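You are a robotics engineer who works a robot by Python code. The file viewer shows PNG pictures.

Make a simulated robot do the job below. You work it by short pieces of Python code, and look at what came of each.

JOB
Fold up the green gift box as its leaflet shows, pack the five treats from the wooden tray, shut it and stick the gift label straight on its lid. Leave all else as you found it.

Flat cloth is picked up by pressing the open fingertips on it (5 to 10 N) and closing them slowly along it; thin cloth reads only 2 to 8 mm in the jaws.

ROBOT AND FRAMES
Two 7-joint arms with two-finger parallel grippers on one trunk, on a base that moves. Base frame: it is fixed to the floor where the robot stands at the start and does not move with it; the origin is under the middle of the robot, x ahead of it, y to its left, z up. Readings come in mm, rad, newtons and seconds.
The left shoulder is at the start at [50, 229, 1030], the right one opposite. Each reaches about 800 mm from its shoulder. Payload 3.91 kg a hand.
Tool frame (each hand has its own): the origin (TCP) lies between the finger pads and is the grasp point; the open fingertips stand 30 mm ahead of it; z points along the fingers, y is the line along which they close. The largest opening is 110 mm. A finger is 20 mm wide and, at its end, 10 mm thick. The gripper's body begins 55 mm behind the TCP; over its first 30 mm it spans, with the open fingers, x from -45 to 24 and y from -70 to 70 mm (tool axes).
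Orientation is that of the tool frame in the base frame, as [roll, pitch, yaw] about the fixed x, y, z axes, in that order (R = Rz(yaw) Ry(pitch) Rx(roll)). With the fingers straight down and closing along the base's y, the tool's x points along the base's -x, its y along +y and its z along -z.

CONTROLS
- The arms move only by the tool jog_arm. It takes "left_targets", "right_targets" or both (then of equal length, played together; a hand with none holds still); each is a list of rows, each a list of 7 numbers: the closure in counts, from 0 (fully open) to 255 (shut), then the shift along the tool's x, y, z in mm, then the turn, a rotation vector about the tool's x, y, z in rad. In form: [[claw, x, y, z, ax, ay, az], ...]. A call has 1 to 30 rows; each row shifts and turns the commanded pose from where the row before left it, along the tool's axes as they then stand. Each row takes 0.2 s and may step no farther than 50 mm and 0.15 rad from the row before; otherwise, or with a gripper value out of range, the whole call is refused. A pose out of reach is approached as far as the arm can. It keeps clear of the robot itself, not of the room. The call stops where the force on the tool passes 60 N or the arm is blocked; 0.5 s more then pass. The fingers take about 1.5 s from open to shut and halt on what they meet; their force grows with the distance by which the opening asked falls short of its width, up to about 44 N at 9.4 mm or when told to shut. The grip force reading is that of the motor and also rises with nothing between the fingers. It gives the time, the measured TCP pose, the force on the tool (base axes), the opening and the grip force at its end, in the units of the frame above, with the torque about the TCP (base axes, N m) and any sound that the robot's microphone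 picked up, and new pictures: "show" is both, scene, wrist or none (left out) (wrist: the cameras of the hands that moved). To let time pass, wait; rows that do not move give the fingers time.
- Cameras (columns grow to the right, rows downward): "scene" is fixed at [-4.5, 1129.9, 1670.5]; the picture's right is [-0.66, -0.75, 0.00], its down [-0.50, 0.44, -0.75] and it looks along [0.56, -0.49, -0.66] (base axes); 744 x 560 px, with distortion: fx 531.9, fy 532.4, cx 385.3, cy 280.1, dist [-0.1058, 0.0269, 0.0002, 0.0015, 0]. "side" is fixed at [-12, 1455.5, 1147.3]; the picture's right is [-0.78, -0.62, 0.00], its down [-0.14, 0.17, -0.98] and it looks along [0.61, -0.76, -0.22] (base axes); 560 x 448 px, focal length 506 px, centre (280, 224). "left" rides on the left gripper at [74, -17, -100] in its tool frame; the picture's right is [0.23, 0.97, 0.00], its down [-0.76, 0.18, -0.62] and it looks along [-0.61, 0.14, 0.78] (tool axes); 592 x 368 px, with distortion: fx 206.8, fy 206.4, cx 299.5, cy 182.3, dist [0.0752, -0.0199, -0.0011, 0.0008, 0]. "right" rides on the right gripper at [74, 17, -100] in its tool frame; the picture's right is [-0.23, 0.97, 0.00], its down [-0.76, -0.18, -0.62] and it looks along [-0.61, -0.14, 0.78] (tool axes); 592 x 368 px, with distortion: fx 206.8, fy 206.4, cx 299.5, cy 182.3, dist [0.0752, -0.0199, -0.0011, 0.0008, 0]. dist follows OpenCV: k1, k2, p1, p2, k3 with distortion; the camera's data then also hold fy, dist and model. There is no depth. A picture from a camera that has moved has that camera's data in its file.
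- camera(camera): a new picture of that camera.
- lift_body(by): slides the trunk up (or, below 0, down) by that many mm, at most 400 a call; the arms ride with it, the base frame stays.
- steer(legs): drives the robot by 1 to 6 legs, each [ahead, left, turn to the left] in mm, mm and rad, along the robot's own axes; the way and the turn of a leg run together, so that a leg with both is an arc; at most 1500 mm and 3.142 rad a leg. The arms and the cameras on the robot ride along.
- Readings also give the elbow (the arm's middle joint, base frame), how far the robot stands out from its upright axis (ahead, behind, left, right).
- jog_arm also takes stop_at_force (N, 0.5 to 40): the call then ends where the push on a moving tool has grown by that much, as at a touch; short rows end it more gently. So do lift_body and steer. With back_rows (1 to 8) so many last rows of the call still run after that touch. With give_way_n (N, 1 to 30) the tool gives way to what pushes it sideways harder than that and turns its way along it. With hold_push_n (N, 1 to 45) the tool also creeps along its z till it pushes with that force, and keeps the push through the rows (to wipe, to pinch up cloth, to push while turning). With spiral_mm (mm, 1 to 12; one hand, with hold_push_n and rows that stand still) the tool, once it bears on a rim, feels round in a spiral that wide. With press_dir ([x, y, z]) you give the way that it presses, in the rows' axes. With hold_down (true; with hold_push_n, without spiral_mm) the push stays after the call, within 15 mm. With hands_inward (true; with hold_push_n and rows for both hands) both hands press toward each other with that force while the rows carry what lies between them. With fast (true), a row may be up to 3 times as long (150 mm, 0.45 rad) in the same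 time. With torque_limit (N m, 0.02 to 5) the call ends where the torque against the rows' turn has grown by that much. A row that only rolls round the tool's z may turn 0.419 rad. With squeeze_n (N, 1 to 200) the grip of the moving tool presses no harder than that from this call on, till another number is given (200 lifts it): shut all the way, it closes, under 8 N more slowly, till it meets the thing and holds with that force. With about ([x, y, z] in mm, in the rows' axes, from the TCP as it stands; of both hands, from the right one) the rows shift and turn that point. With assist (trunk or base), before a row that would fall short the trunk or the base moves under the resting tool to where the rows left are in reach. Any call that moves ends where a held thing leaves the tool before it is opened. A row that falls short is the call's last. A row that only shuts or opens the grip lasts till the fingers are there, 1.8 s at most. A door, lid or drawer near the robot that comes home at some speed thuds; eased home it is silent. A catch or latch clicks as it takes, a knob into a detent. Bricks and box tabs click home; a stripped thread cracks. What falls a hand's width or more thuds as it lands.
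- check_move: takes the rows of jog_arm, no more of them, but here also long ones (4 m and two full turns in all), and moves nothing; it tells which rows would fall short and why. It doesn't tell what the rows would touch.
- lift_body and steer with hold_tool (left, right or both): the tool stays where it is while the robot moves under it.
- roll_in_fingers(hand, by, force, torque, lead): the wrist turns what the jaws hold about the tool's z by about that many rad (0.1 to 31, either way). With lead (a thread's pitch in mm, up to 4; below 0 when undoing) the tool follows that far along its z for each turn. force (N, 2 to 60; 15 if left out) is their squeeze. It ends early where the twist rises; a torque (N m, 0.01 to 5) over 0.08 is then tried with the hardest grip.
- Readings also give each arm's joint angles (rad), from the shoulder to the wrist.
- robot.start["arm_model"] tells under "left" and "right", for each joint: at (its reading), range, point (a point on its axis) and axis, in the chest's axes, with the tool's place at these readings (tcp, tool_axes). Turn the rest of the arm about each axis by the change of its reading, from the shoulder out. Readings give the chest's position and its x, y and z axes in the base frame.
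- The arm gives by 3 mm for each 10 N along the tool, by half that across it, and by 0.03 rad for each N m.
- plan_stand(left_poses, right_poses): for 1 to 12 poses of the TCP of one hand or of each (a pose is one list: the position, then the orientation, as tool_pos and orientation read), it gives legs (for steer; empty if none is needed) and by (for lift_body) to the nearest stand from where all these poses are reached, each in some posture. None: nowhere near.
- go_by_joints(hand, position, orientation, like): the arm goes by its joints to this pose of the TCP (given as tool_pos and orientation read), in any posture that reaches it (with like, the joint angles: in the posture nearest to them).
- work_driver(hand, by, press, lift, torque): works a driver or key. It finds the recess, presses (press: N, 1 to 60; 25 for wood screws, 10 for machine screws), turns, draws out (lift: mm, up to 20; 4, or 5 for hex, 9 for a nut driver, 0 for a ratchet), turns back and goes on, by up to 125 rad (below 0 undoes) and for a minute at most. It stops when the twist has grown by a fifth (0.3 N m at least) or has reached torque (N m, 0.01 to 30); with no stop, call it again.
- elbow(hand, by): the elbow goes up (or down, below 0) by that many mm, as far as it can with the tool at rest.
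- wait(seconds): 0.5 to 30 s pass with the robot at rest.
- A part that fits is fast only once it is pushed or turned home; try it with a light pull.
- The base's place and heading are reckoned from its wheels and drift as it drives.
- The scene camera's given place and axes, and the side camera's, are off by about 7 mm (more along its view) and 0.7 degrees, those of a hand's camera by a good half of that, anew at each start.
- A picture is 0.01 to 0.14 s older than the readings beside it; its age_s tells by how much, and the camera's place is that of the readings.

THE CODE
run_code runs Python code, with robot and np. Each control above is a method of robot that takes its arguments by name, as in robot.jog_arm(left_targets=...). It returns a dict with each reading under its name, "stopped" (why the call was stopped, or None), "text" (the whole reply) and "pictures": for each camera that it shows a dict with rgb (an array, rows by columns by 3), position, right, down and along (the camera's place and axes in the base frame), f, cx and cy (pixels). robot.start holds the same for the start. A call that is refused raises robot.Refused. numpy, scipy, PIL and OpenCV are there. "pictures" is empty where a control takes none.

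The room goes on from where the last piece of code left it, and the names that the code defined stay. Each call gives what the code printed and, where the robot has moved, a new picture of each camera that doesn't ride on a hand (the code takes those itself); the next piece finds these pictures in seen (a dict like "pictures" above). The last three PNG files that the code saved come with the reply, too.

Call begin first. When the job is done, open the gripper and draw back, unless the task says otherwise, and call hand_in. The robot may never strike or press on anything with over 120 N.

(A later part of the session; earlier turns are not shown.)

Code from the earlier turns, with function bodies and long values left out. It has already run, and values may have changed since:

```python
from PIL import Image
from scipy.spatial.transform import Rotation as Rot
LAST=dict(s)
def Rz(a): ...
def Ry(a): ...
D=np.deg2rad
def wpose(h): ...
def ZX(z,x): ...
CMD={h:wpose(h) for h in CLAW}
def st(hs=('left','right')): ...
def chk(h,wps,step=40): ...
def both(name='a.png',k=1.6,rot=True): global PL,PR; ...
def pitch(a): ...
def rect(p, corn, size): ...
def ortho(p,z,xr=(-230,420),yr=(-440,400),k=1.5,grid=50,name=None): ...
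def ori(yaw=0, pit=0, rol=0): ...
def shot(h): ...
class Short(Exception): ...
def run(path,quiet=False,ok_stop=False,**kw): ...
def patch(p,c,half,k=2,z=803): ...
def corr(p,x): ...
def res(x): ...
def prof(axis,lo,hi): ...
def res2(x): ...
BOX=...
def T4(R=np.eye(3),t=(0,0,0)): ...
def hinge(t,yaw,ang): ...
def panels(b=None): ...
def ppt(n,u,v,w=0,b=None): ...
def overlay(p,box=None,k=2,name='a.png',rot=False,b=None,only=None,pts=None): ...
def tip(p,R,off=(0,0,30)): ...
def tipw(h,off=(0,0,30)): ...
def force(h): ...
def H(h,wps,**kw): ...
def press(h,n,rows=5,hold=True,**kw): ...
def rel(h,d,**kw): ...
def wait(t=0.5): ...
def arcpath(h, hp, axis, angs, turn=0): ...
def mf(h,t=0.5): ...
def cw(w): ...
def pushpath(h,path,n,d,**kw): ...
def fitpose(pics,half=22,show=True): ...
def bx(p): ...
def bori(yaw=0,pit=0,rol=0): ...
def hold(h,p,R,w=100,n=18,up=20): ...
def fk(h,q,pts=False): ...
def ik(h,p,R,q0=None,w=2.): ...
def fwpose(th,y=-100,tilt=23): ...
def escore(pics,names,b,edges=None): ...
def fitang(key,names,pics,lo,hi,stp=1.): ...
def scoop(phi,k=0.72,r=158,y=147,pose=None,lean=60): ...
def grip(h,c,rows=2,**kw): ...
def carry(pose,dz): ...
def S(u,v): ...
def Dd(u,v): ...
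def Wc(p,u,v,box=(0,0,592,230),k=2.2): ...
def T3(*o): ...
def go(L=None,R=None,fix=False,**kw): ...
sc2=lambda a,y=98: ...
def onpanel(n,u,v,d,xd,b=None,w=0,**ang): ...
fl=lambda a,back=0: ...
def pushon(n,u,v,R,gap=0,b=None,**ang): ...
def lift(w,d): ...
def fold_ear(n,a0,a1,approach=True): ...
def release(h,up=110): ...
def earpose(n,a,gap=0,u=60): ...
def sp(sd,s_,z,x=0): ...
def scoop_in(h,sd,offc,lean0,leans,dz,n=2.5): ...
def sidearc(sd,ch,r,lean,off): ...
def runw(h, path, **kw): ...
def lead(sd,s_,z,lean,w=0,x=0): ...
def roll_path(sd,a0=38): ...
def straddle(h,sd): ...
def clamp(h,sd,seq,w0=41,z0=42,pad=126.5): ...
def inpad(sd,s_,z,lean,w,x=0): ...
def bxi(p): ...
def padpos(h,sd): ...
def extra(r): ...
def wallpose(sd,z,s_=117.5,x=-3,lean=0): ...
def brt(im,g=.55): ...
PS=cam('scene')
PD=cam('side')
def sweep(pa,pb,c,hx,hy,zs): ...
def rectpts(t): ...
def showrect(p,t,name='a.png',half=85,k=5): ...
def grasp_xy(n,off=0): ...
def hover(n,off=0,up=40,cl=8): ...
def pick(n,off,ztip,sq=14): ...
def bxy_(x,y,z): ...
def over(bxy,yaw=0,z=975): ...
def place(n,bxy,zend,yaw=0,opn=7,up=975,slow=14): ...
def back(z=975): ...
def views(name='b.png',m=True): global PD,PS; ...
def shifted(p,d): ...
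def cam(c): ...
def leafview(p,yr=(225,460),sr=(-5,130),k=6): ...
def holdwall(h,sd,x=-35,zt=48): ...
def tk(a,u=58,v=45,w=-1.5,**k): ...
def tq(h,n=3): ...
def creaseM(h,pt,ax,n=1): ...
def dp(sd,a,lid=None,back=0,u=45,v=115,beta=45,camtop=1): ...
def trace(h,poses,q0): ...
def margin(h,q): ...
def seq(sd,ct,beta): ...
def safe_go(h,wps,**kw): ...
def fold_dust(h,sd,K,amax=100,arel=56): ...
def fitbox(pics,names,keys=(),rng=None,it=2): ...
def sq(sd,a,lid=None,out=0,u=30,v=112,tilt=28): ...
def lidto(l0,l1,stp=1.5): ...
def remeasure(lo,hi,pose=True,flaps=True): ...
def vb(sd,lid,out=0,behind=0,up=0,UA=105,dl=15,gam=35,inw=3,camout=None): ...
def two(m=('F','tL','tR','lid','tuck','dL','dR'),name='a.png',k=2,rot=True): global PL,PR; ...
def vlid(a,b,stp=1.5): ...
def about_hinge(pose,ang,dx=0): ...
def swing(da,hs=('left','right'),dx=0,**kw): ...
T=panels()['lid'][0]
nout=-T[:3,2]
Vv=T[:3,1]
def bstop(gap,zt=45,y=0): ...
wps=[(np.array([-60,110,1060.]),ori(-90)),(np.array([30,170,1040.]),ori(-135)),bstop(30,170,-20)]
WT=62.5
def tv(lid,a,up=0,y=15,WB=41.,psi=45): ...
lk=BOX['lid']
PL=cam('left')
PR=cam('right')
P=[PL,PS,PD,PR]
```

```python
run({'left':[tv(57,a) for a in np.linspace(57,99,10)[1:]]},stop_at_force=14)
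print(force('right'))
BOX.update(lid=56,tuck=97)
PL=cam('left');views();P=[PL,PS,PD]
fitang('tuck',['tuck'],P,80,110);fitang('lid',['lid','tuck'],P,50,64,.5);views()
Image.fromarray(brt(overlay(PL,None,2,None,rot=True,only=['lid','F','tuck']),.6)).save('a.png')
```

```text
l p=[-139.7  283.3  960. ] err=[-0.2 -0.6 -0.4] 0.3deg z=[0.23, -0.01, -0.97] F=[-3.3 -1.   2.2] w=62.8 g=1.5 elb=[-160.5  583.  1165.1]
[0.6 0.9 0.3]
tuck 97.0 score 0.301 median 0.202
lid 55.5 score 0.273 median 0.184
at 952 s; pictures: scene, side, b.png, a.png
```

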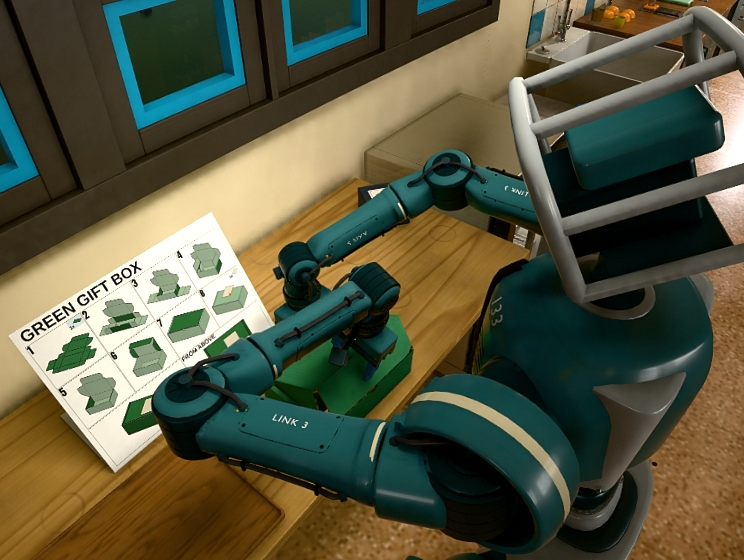

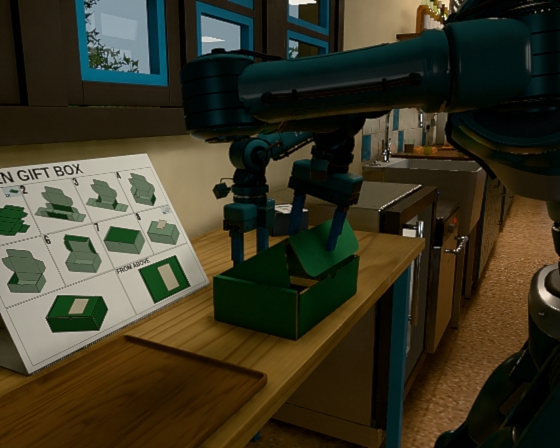

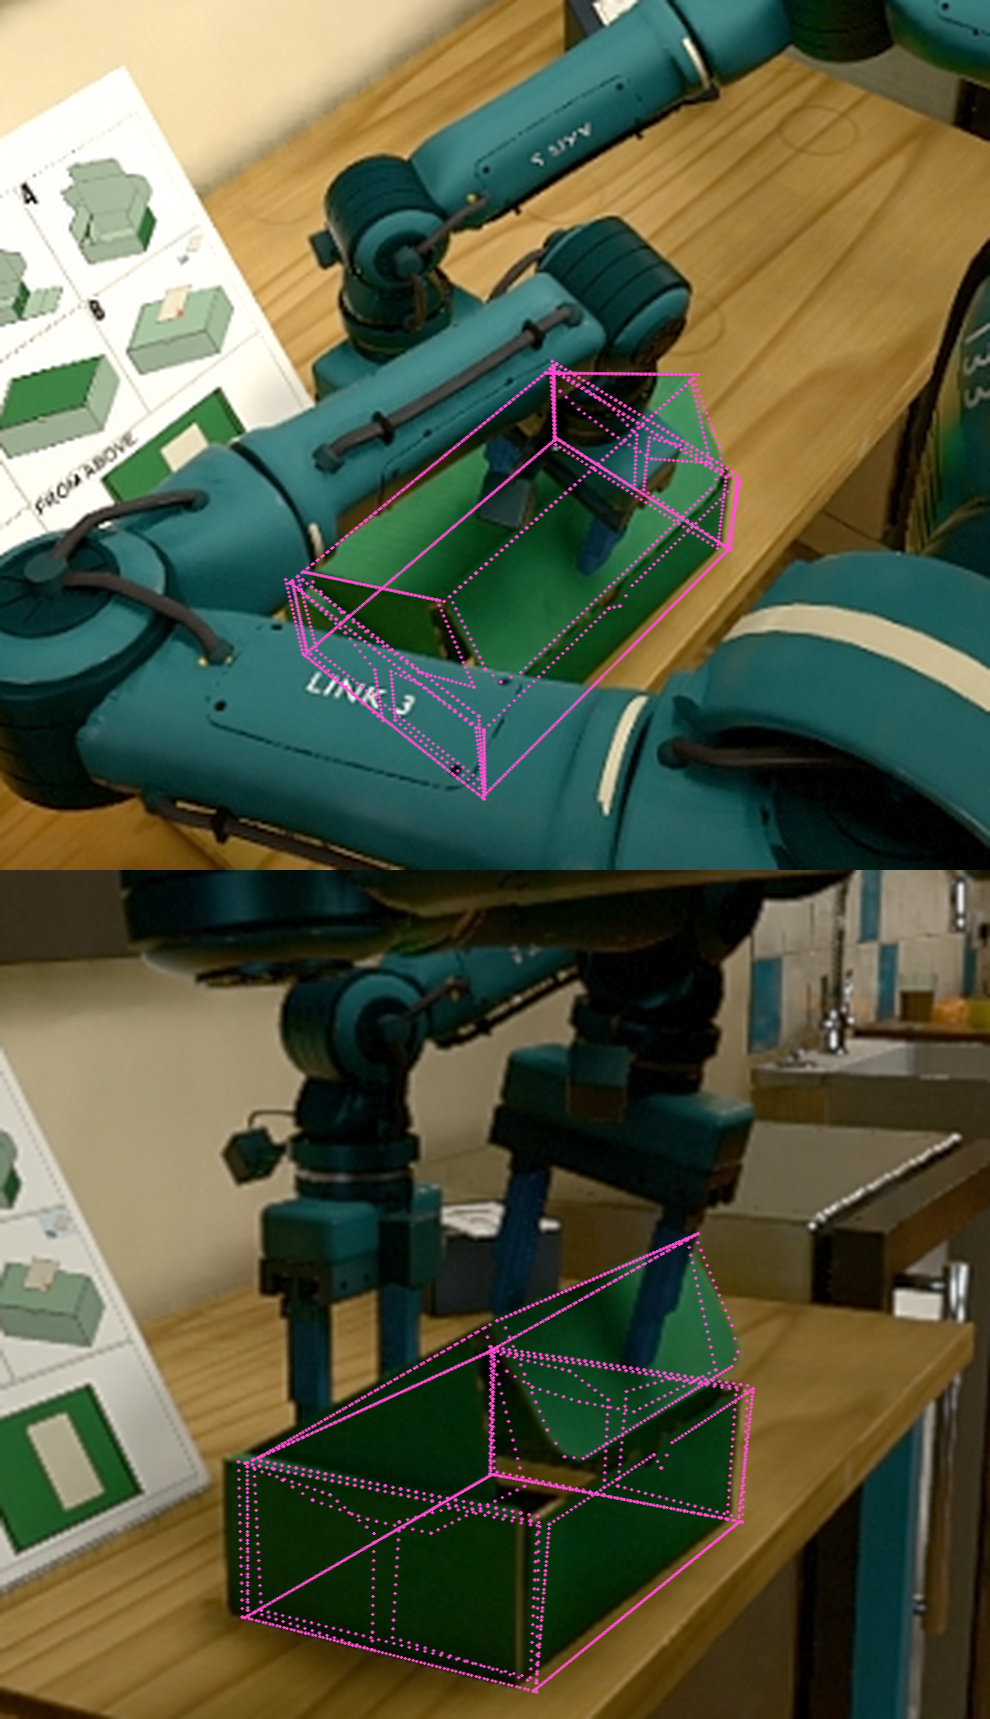

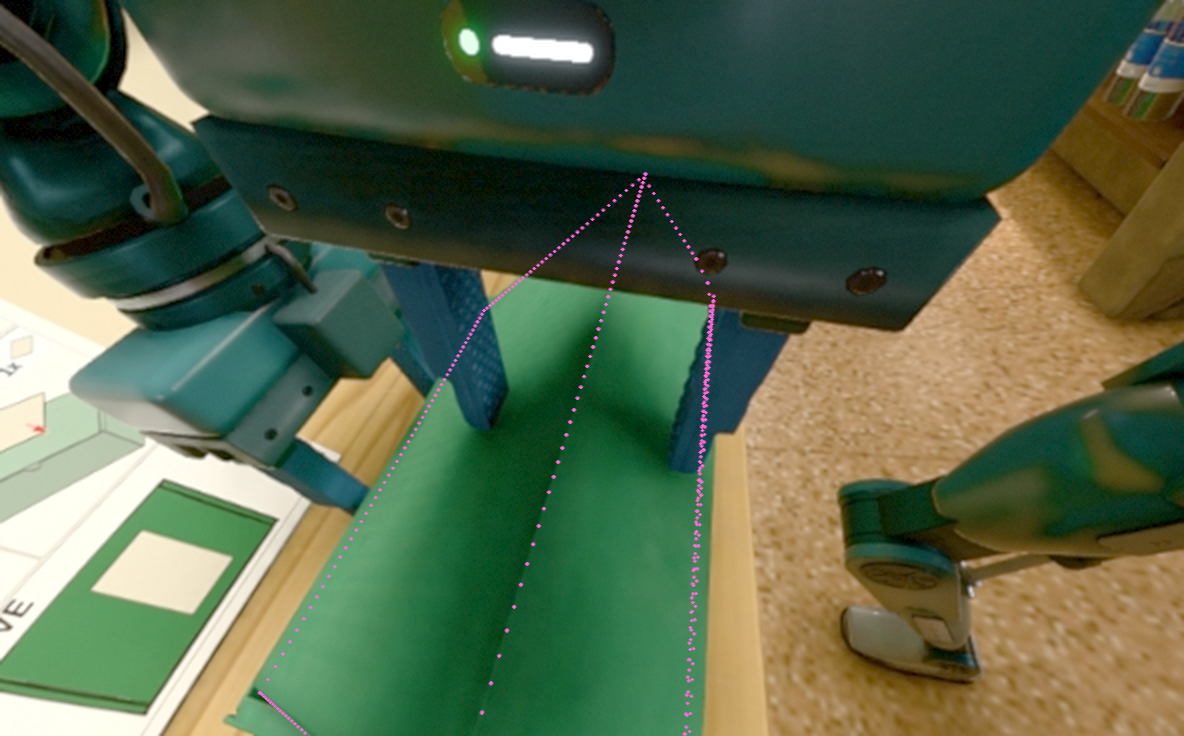

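```python
BOX['pose'][0]=-84;BOX['tuck']=89
fitbox(P,['F','sL','tL','lid','tuck'],keys=('lid','tuck'),rng=((4,1),(3,1),(1.5,.5)),it=1)
print(tv(57,104)[0]-CMD['left'][0])
```

```text
[-84.6, 266.2, -3.4, 56.6, 87.4] ('lid', 'tuck') 0.268
[ 9.1 -0.  -1.9]
at 952 s; pictures: none, as the robot has not moved
```

```python
go(L=[tv(58,106)],step=3,stop_at_force=14)
print(force('right'))
BOX.update(lid=57.5,tuck=103)
PL=cam('left');views();P=[PL,PS,PD]
Image.fromarray(brt(overlay(PL,None,2,None,rot=True,only=['lid','F','tuck']),.6)).save('a.png')
```

```text
l p=[-130.4  283.1  955. ] err=[ 0.1 -0.8 -0.6] 0.5deg z=[0.24, -0.02, -0.97] F=[-2.8 -0.2  2.3] w=62.8 g=1.4 elb=[-159.6  585.4 1159.2]
[ 1.4 -0.3 -0.8]
at 954 s; pictures: scene, side, b.png, a.png
```

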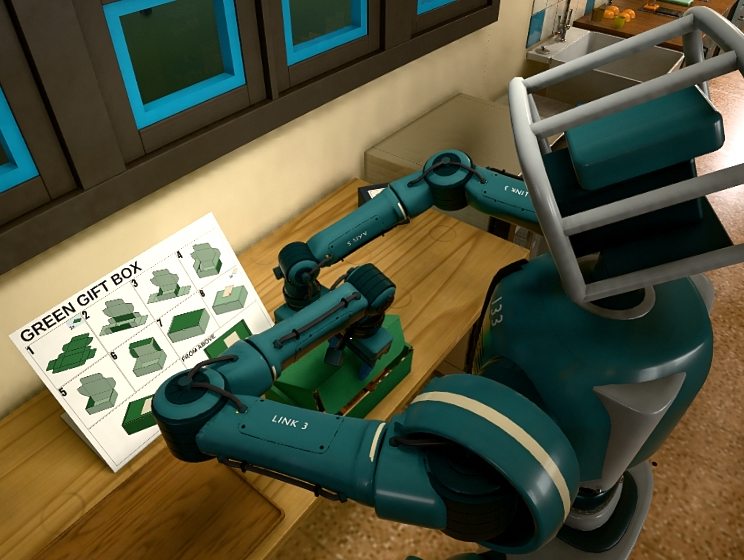

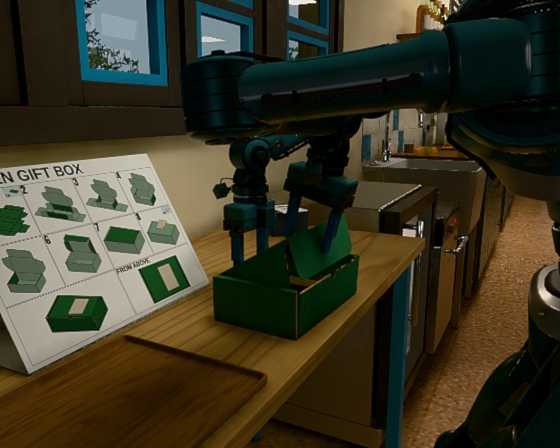

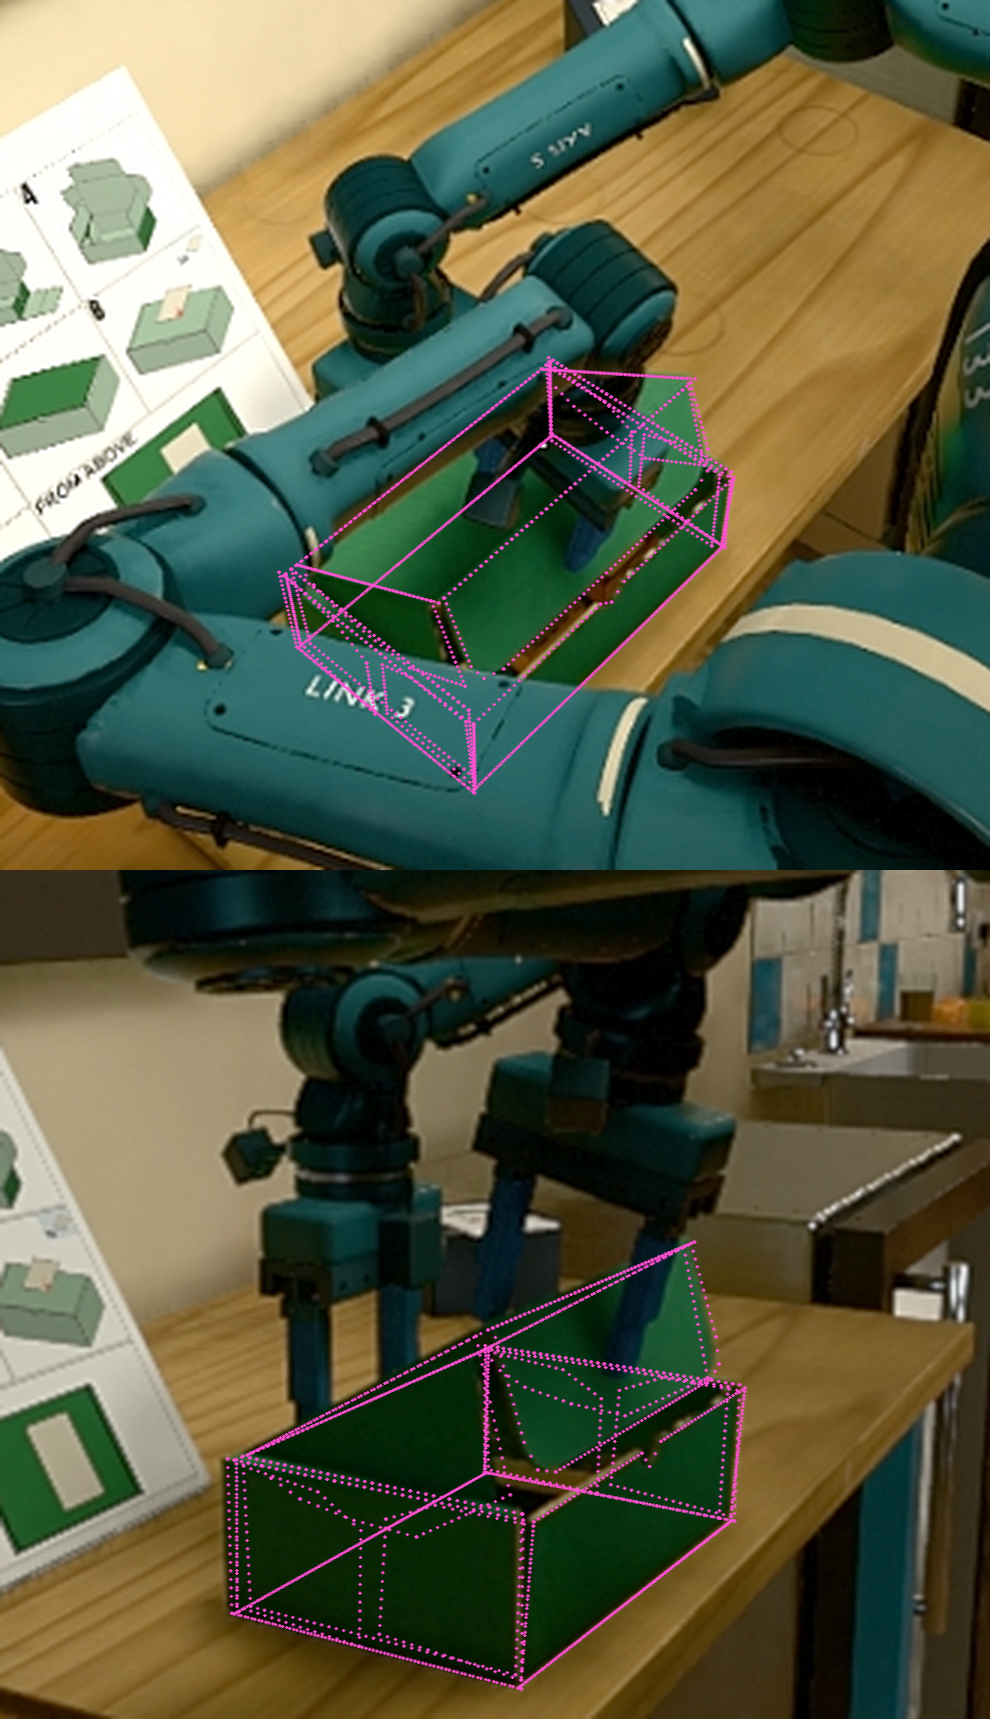

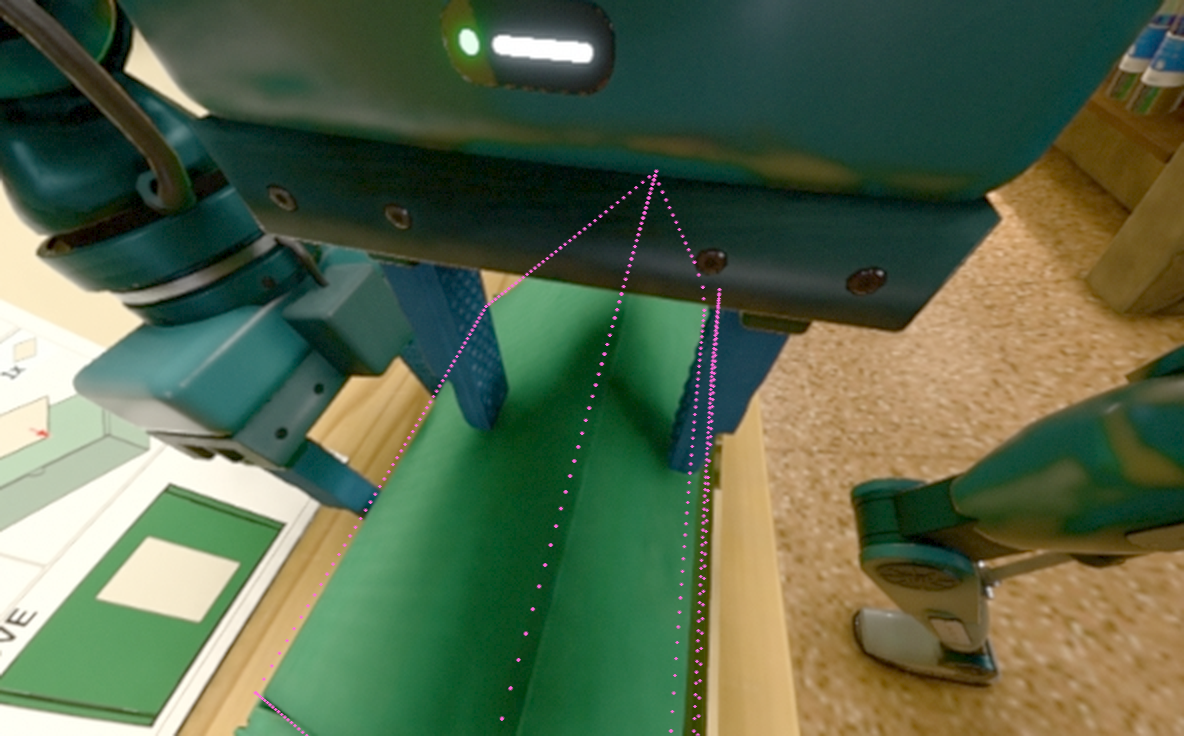

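```python
r=run({'left':[tv(l,106) for l in np.linspace(58,68,6)[1:]]},stop_at_force=6)
if not r['stopped']:
    p,R=CMD['left'];sgn=np.sign(R[0,1])
    Ac=p+R@np.array([0,sgn*WT/2,30]);print('A',bxi(Ac))
    def apose(Ac,pit,w): return tip(Ac,Rz(D(BOX['pose'][2]))@Ry(-D(pit))@ori(-90),(0,sgn*w/2,30))
    pit0=np.rad2deg(np.arcsin(R[0,2]));print(pit0)
    runw('left',[(apose(Ac,pit0+(8-pit0)*t,WT),WT) for t in(.25,.5,.75,1)])
BOX.update(lid=67,tuck=98)
PL=cam('left');views();P=[PL,PS,PD]
Image.fromarray(brt(overlay(PL,None,2,None,rot=True,only=[]),.6)).save('a.png')
```

```text
l p=[-141.6  283.8  932.6] err=[ 0.  -0.8 -0.4] 0.3deg z=[0.42, -0.02, -0.91] F=[-3.1 -0.8  2. ] w=62.7 g=1.2 elb=[-161.1  577.3 1153.2]
A [-17.2  15.  116.7]
24.453107586181638
l p=[-135.7  283.3  944.1] err=[ 0.2 -0.9  0. ] 0.7deg z=[0.15, -0.01, -0.99] F=[ 2.5 -0.1  1.8] w=62.7 g=1.4 elb=[-161.7  584.3 1155.8]
at 957 s; pictures: scene, side, b.png, a.png
```

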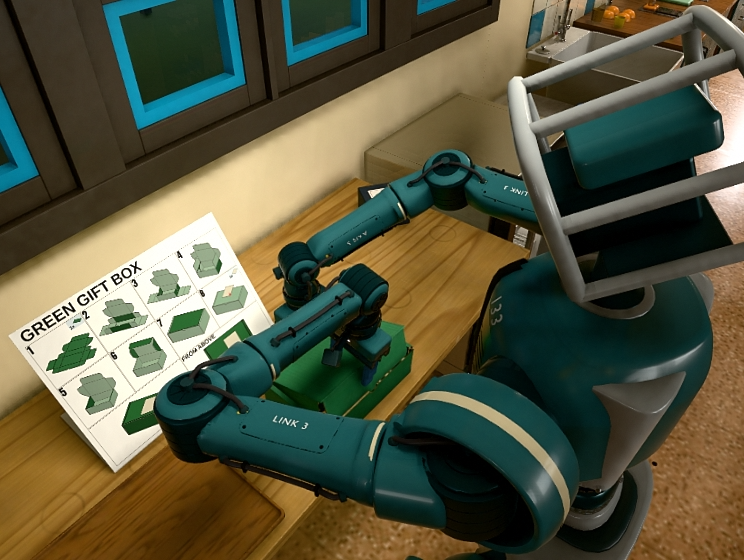

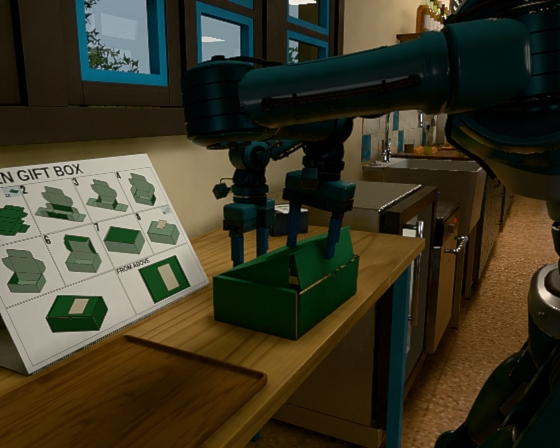

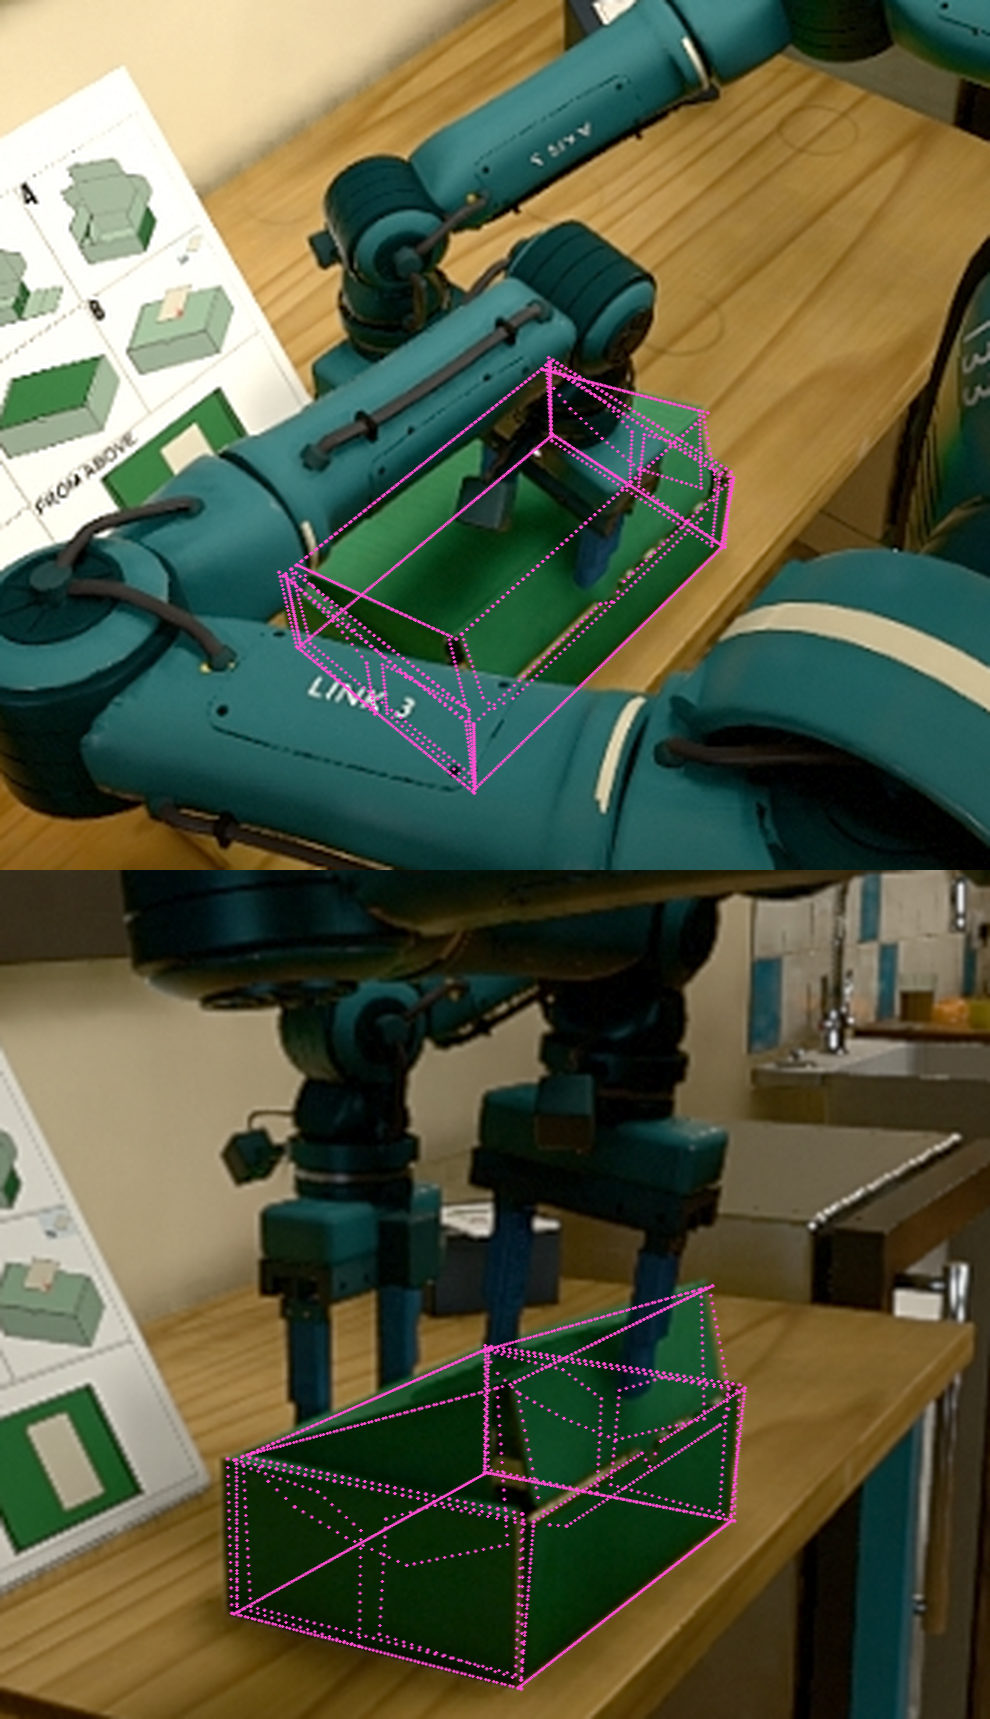

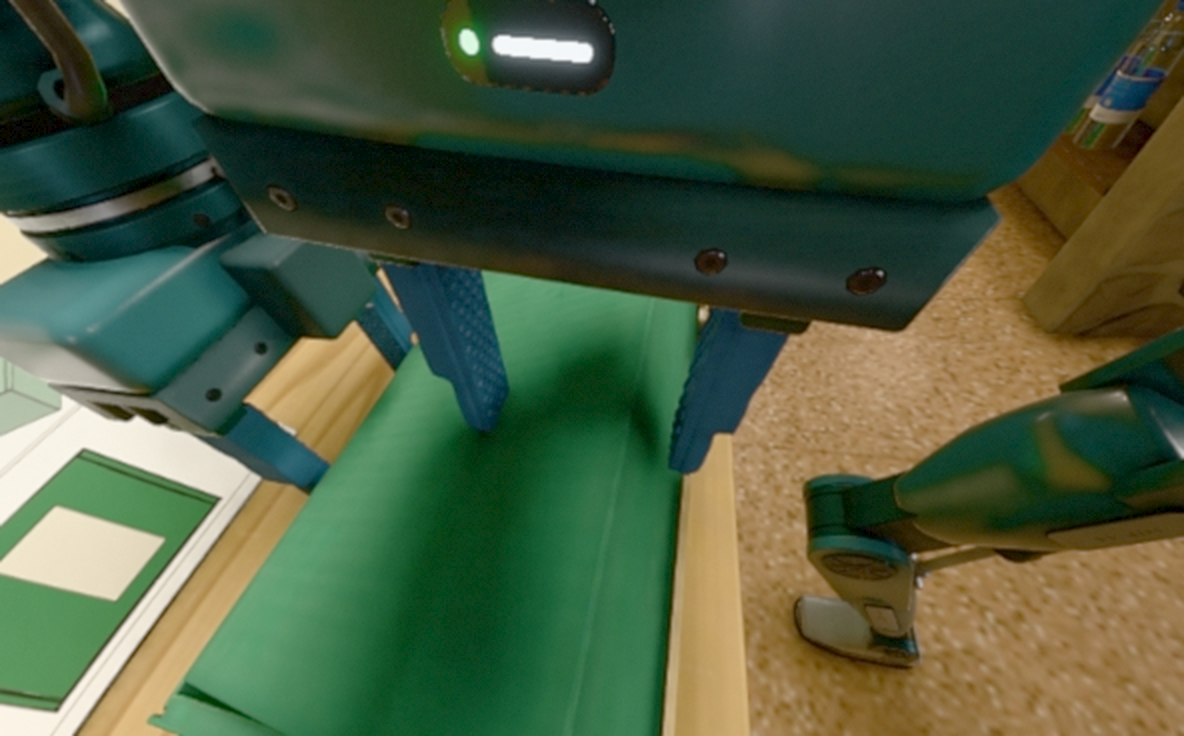

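```python
runw('left',[(apose(Ac,8,w),w) for w in(68,74,80,86,92,98,102,102)])
T=panels()['lid'][0];o=T[:3,3];V=T[:3,1]
def Aat(da): return o+Rot.from_rotvec(-D(da)*V).as_matrix()@(Ac-o)
r=run({'left':[apose(Aat(d),8,102) for d in np.linspace(0,19,11)[1:]]},stop_at_force=7)
print(bxi(tipw('left',(0,sgn*51,30))),mf('left'))
BOX.update(lid=87,tuck=90)
PL=cam('left');views();P=[PL,PS,PD]
Image.fromarray(brt(overlay(PL,None,2,None,rot=True,only=[]),.6)).save('a.png')
```

```text
l p=[-155.1  284.4  940.5] err=[ 0.4 -1.1 -0.8] 0.6deg z=[0.15, -0.0, -0.99] F=[ 2.7 -0.7  2.4] w=101.8 g=1.6 elb=[-159.9  583.6 1150.6]
l p=[-161.7  284.5  907.9] err=[ 1.2 -1.3 -0.8] 0.5deg z=[0.15, -0.01, -0.99] F=[ 0.3 -0.2  2.1] w=101.9 g=0.1 elb=[-165.1  585.5 1133.2]
[-23.2  13.9  83.7] [-1.2 -0.4  2.4]
at 962 s; pictures: scene, side, b.png, a.png
```

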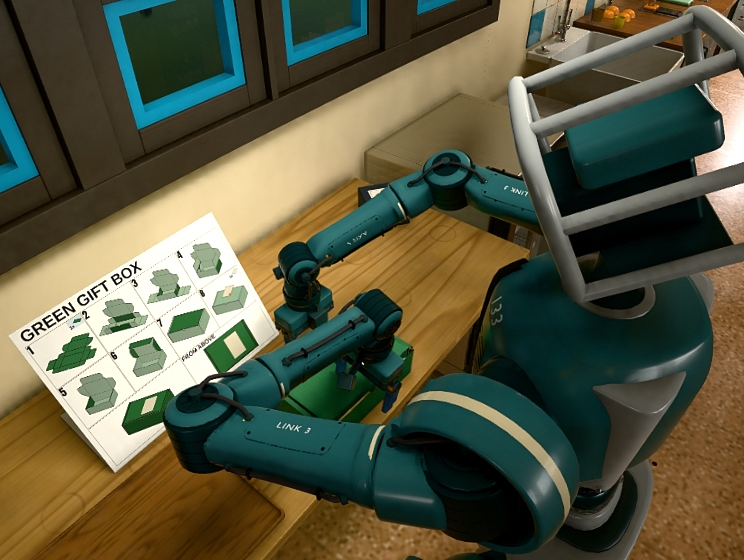

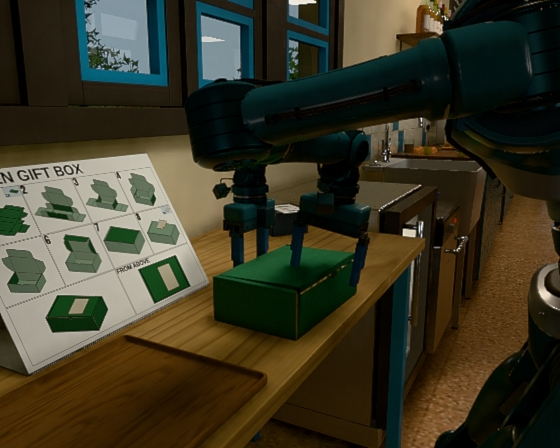

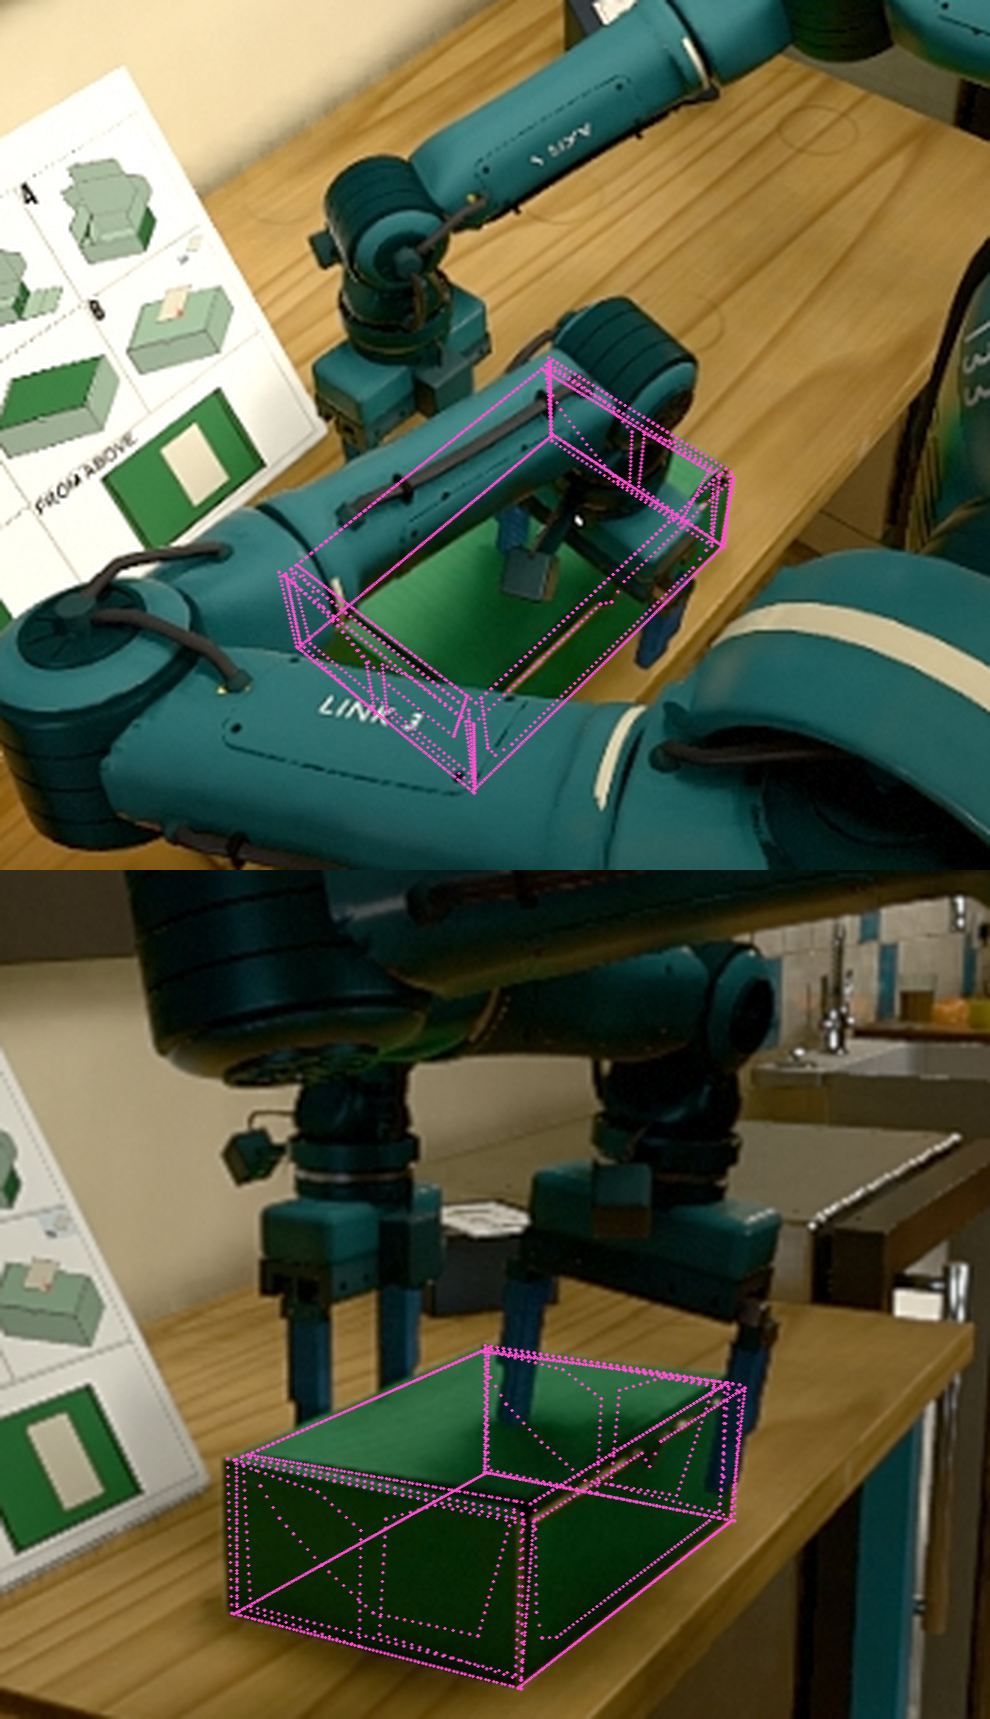

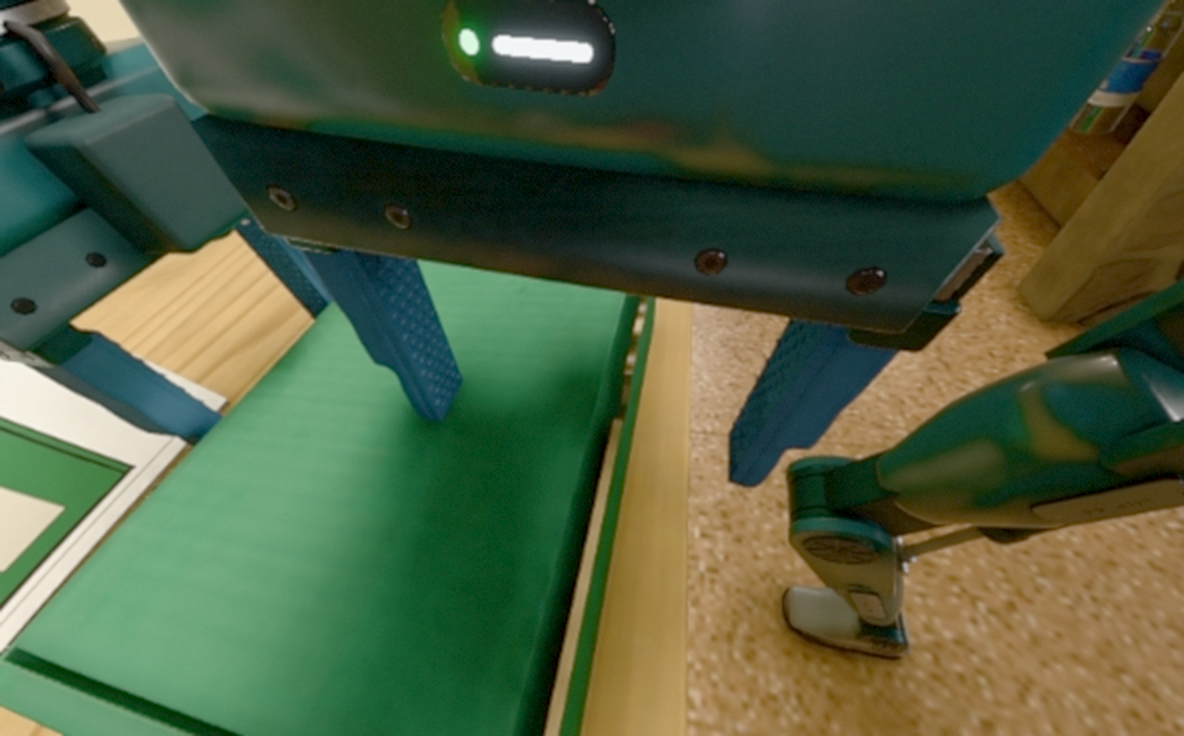

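```python
for i in range(5):
    r=rel('left',[0,0,-2],step=1,stop_at_force=5,quiet=True)
    print(bxi(tipw('left',(0,sgn*51,30))),mf('left'))
    if r['stopped'] or force('left')[2]>7: break
BOX.update(lid=88.5,tuck=88)
PL=cam('left');views();P=[PL,PS,PD]
Image.fromarray(brt(overlay(PL,None,2,None,rot=True,only=[]),.6)).save('a.png');views('b.png',False)
```

```text
[-23.6  13.9  82.7] [ 1.2 -1.   2.3]
[-23.8  14.3  79.6] [-1.  -0.5  2.2]
[-23.9  15.2  77.4] [-0.6 -0.1  2.3]
[-23.8  13.9  75.6] [-0.4  0.6  2.1]
  >> stopped in row 2 (left hand): touch
[-23.8  13.8  75.6] [ 0.1 -0.2  0.4]
at 968 s; pictures: scene, side, a.png, b.png
```

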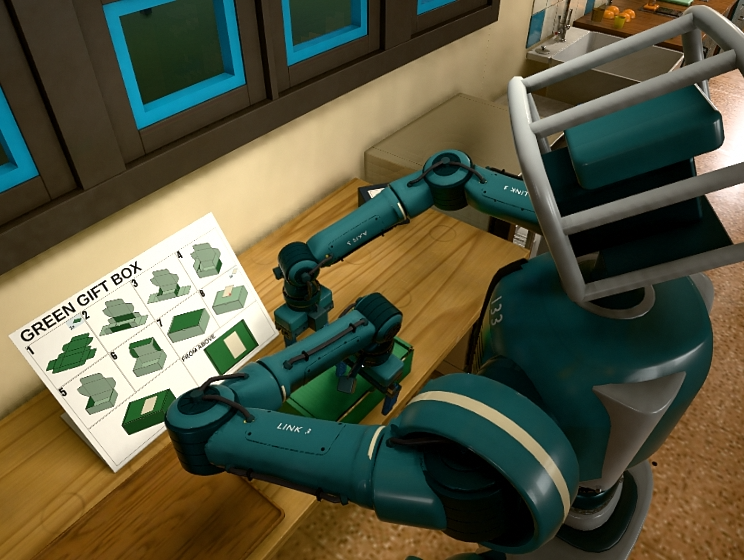

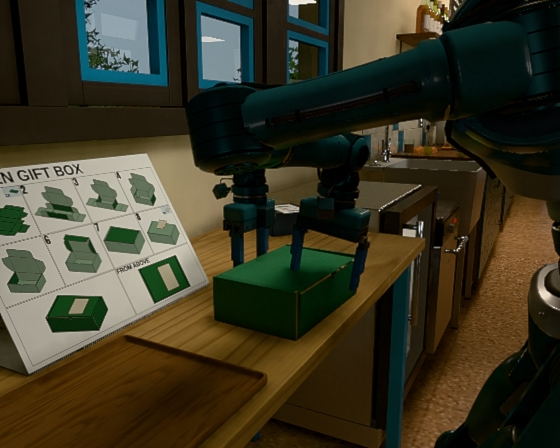

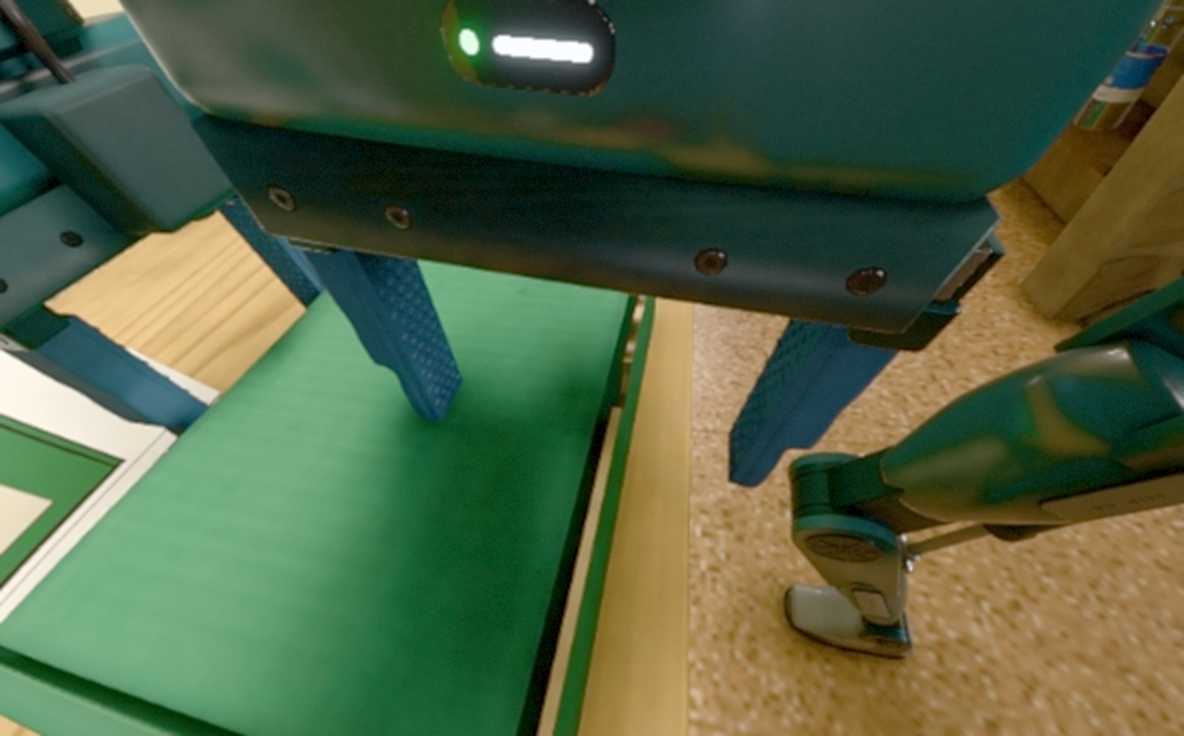

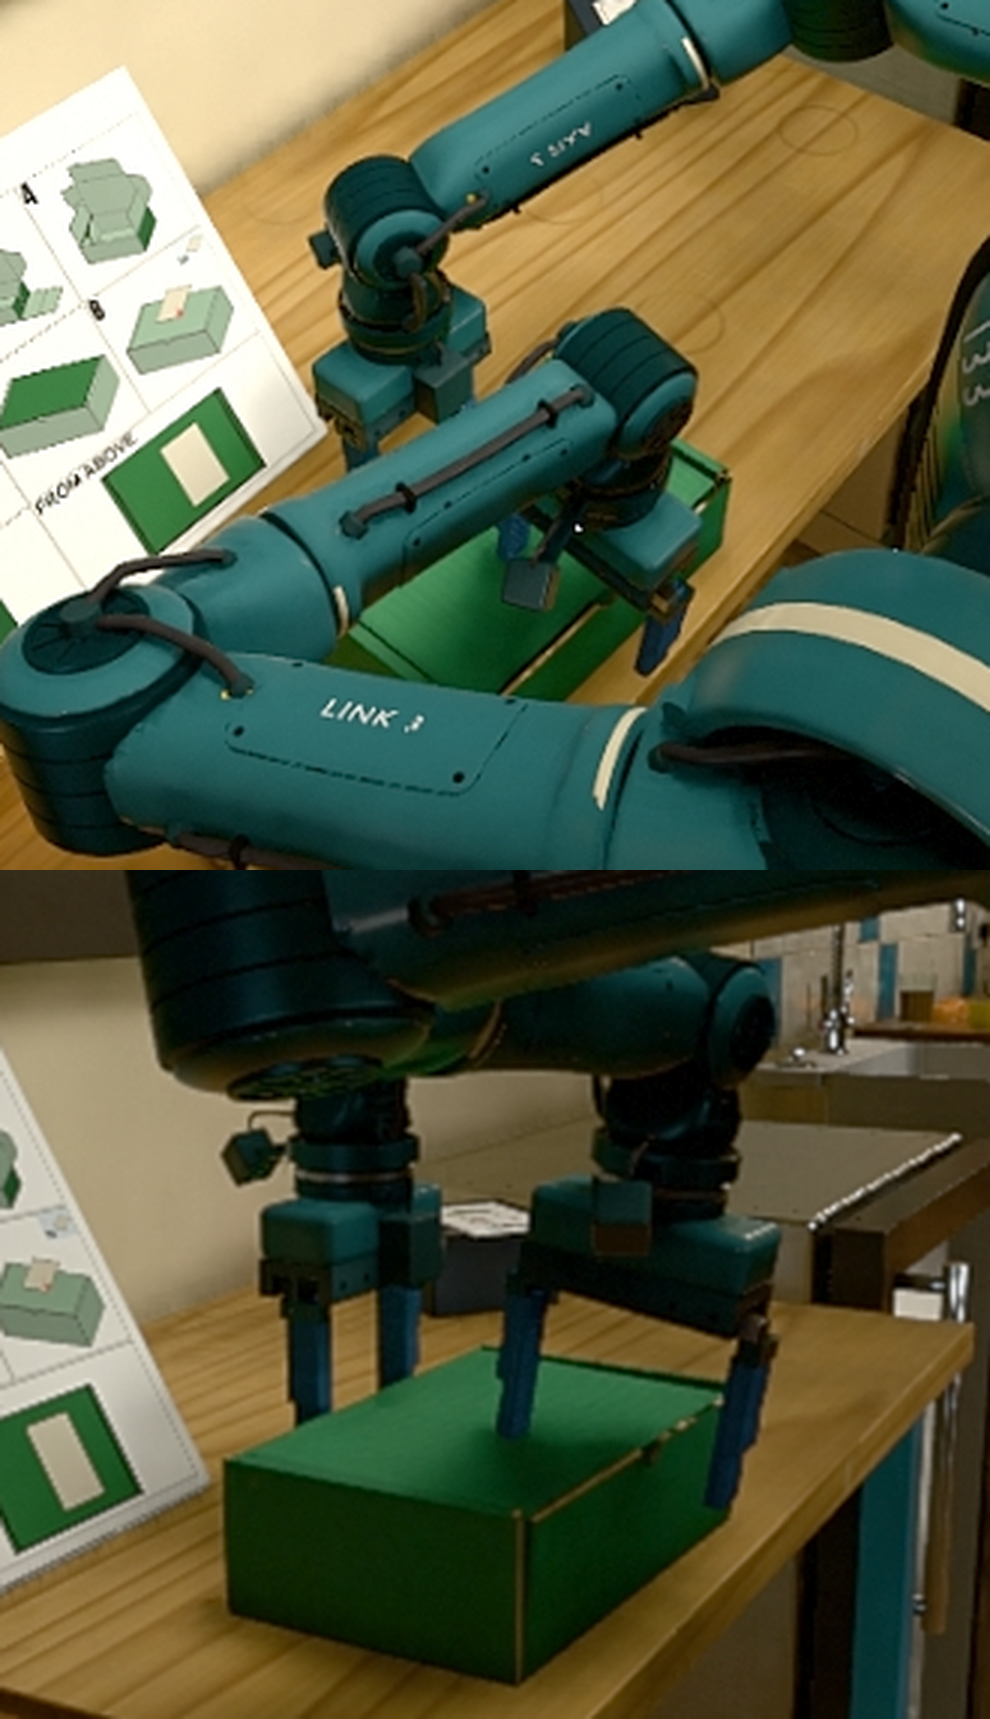

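```python
A2=tipw('left',(0,sgn*51,30))+[0,0,.3]
runw('left',[(apose(A2,8,w),w) for w in(96,90,84,78,72,70,70)]);print(mf('left'),force('right'))
for w in (66,62,59,56):
    runw('left',[(apose(A2,8,w),w)]*3);F=mf('left');print(w,F,force('right'),bxi(tipw('left',(0,-sgn*LAST['left_width']/2,30))))
    if F[0]<-4.5: break
PL=cam('left');views('b.png',False)
Image.fromarray(brt(overlay(PL,None,2,None,rot=True,only=[]),.6)).save('a.png')
```

```text
l p=[-145.6  283.3  902.8] err=[ 0.7 -0.4  0. ] 0.2deg z=[0.14, -0.01, -0.99] F=[ 0.3  0.4 -0.1] w=70.0 g=0.5 elb=[-165.6  583.3 1133.6]
[ 0.2 -0.1  0.2] [ 0.3 -0.2  0.7]
l p=[-143.4  283.7  903.3] err=[0.9 0.1 0.3] 0.2deg z=[0.14, -0.01, -0.99] F=[-0.2  0.   0.3] w=66.2 g=0.0 elb=[-164.   582.  1133.2]
66 [-0.1  0.1 -0.2] [ 0.   0.7 -0.5] [-88.2  13.9  67. ]
l p=[-142.9  283.8  903.4] err=[-0.6  0.3  0.1] 0.3deg z=[0.14, -0.01, -0.99] F=[-3.2 -1.5 -0.6] w=62.1 g=1.0 elb=[-164.8  583.2 1132.7]
62 [-2.1 -1.3 -0.2] [ 0.8 -0.4  0.5] [-85.7  14.2  67.4]
l p=[-141.8  284.   903.2] err=[-0.9  0.6 -0.3] 0.2deg z=[0.14, -0.01, -0.99] F=[-4.1  0.6 -0.2] w=59.4 g=0.6 elb=[-164.8  583.2 1132.7]
59 [-3.6  0.   0.1] [ 2.3 -0.2  0.7] [-83.3  14.3  67.4]
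l p=[-141.1  283.6  903.6] err=[-1.7  0.2 -0.1] 0.3deg z=[0.14, -0.01, -0.99] F=[-6.6  0.3  0.5] w=57.3 g=4.2 elb=[-164.8  583.2 1132.7]
56 [-6.1  0.6  0.9] [ 3.2 -0.2 -0.4] [-81.7  14.   68. ]
at 976 s; pictures: scene, side, b.png, a.png
```

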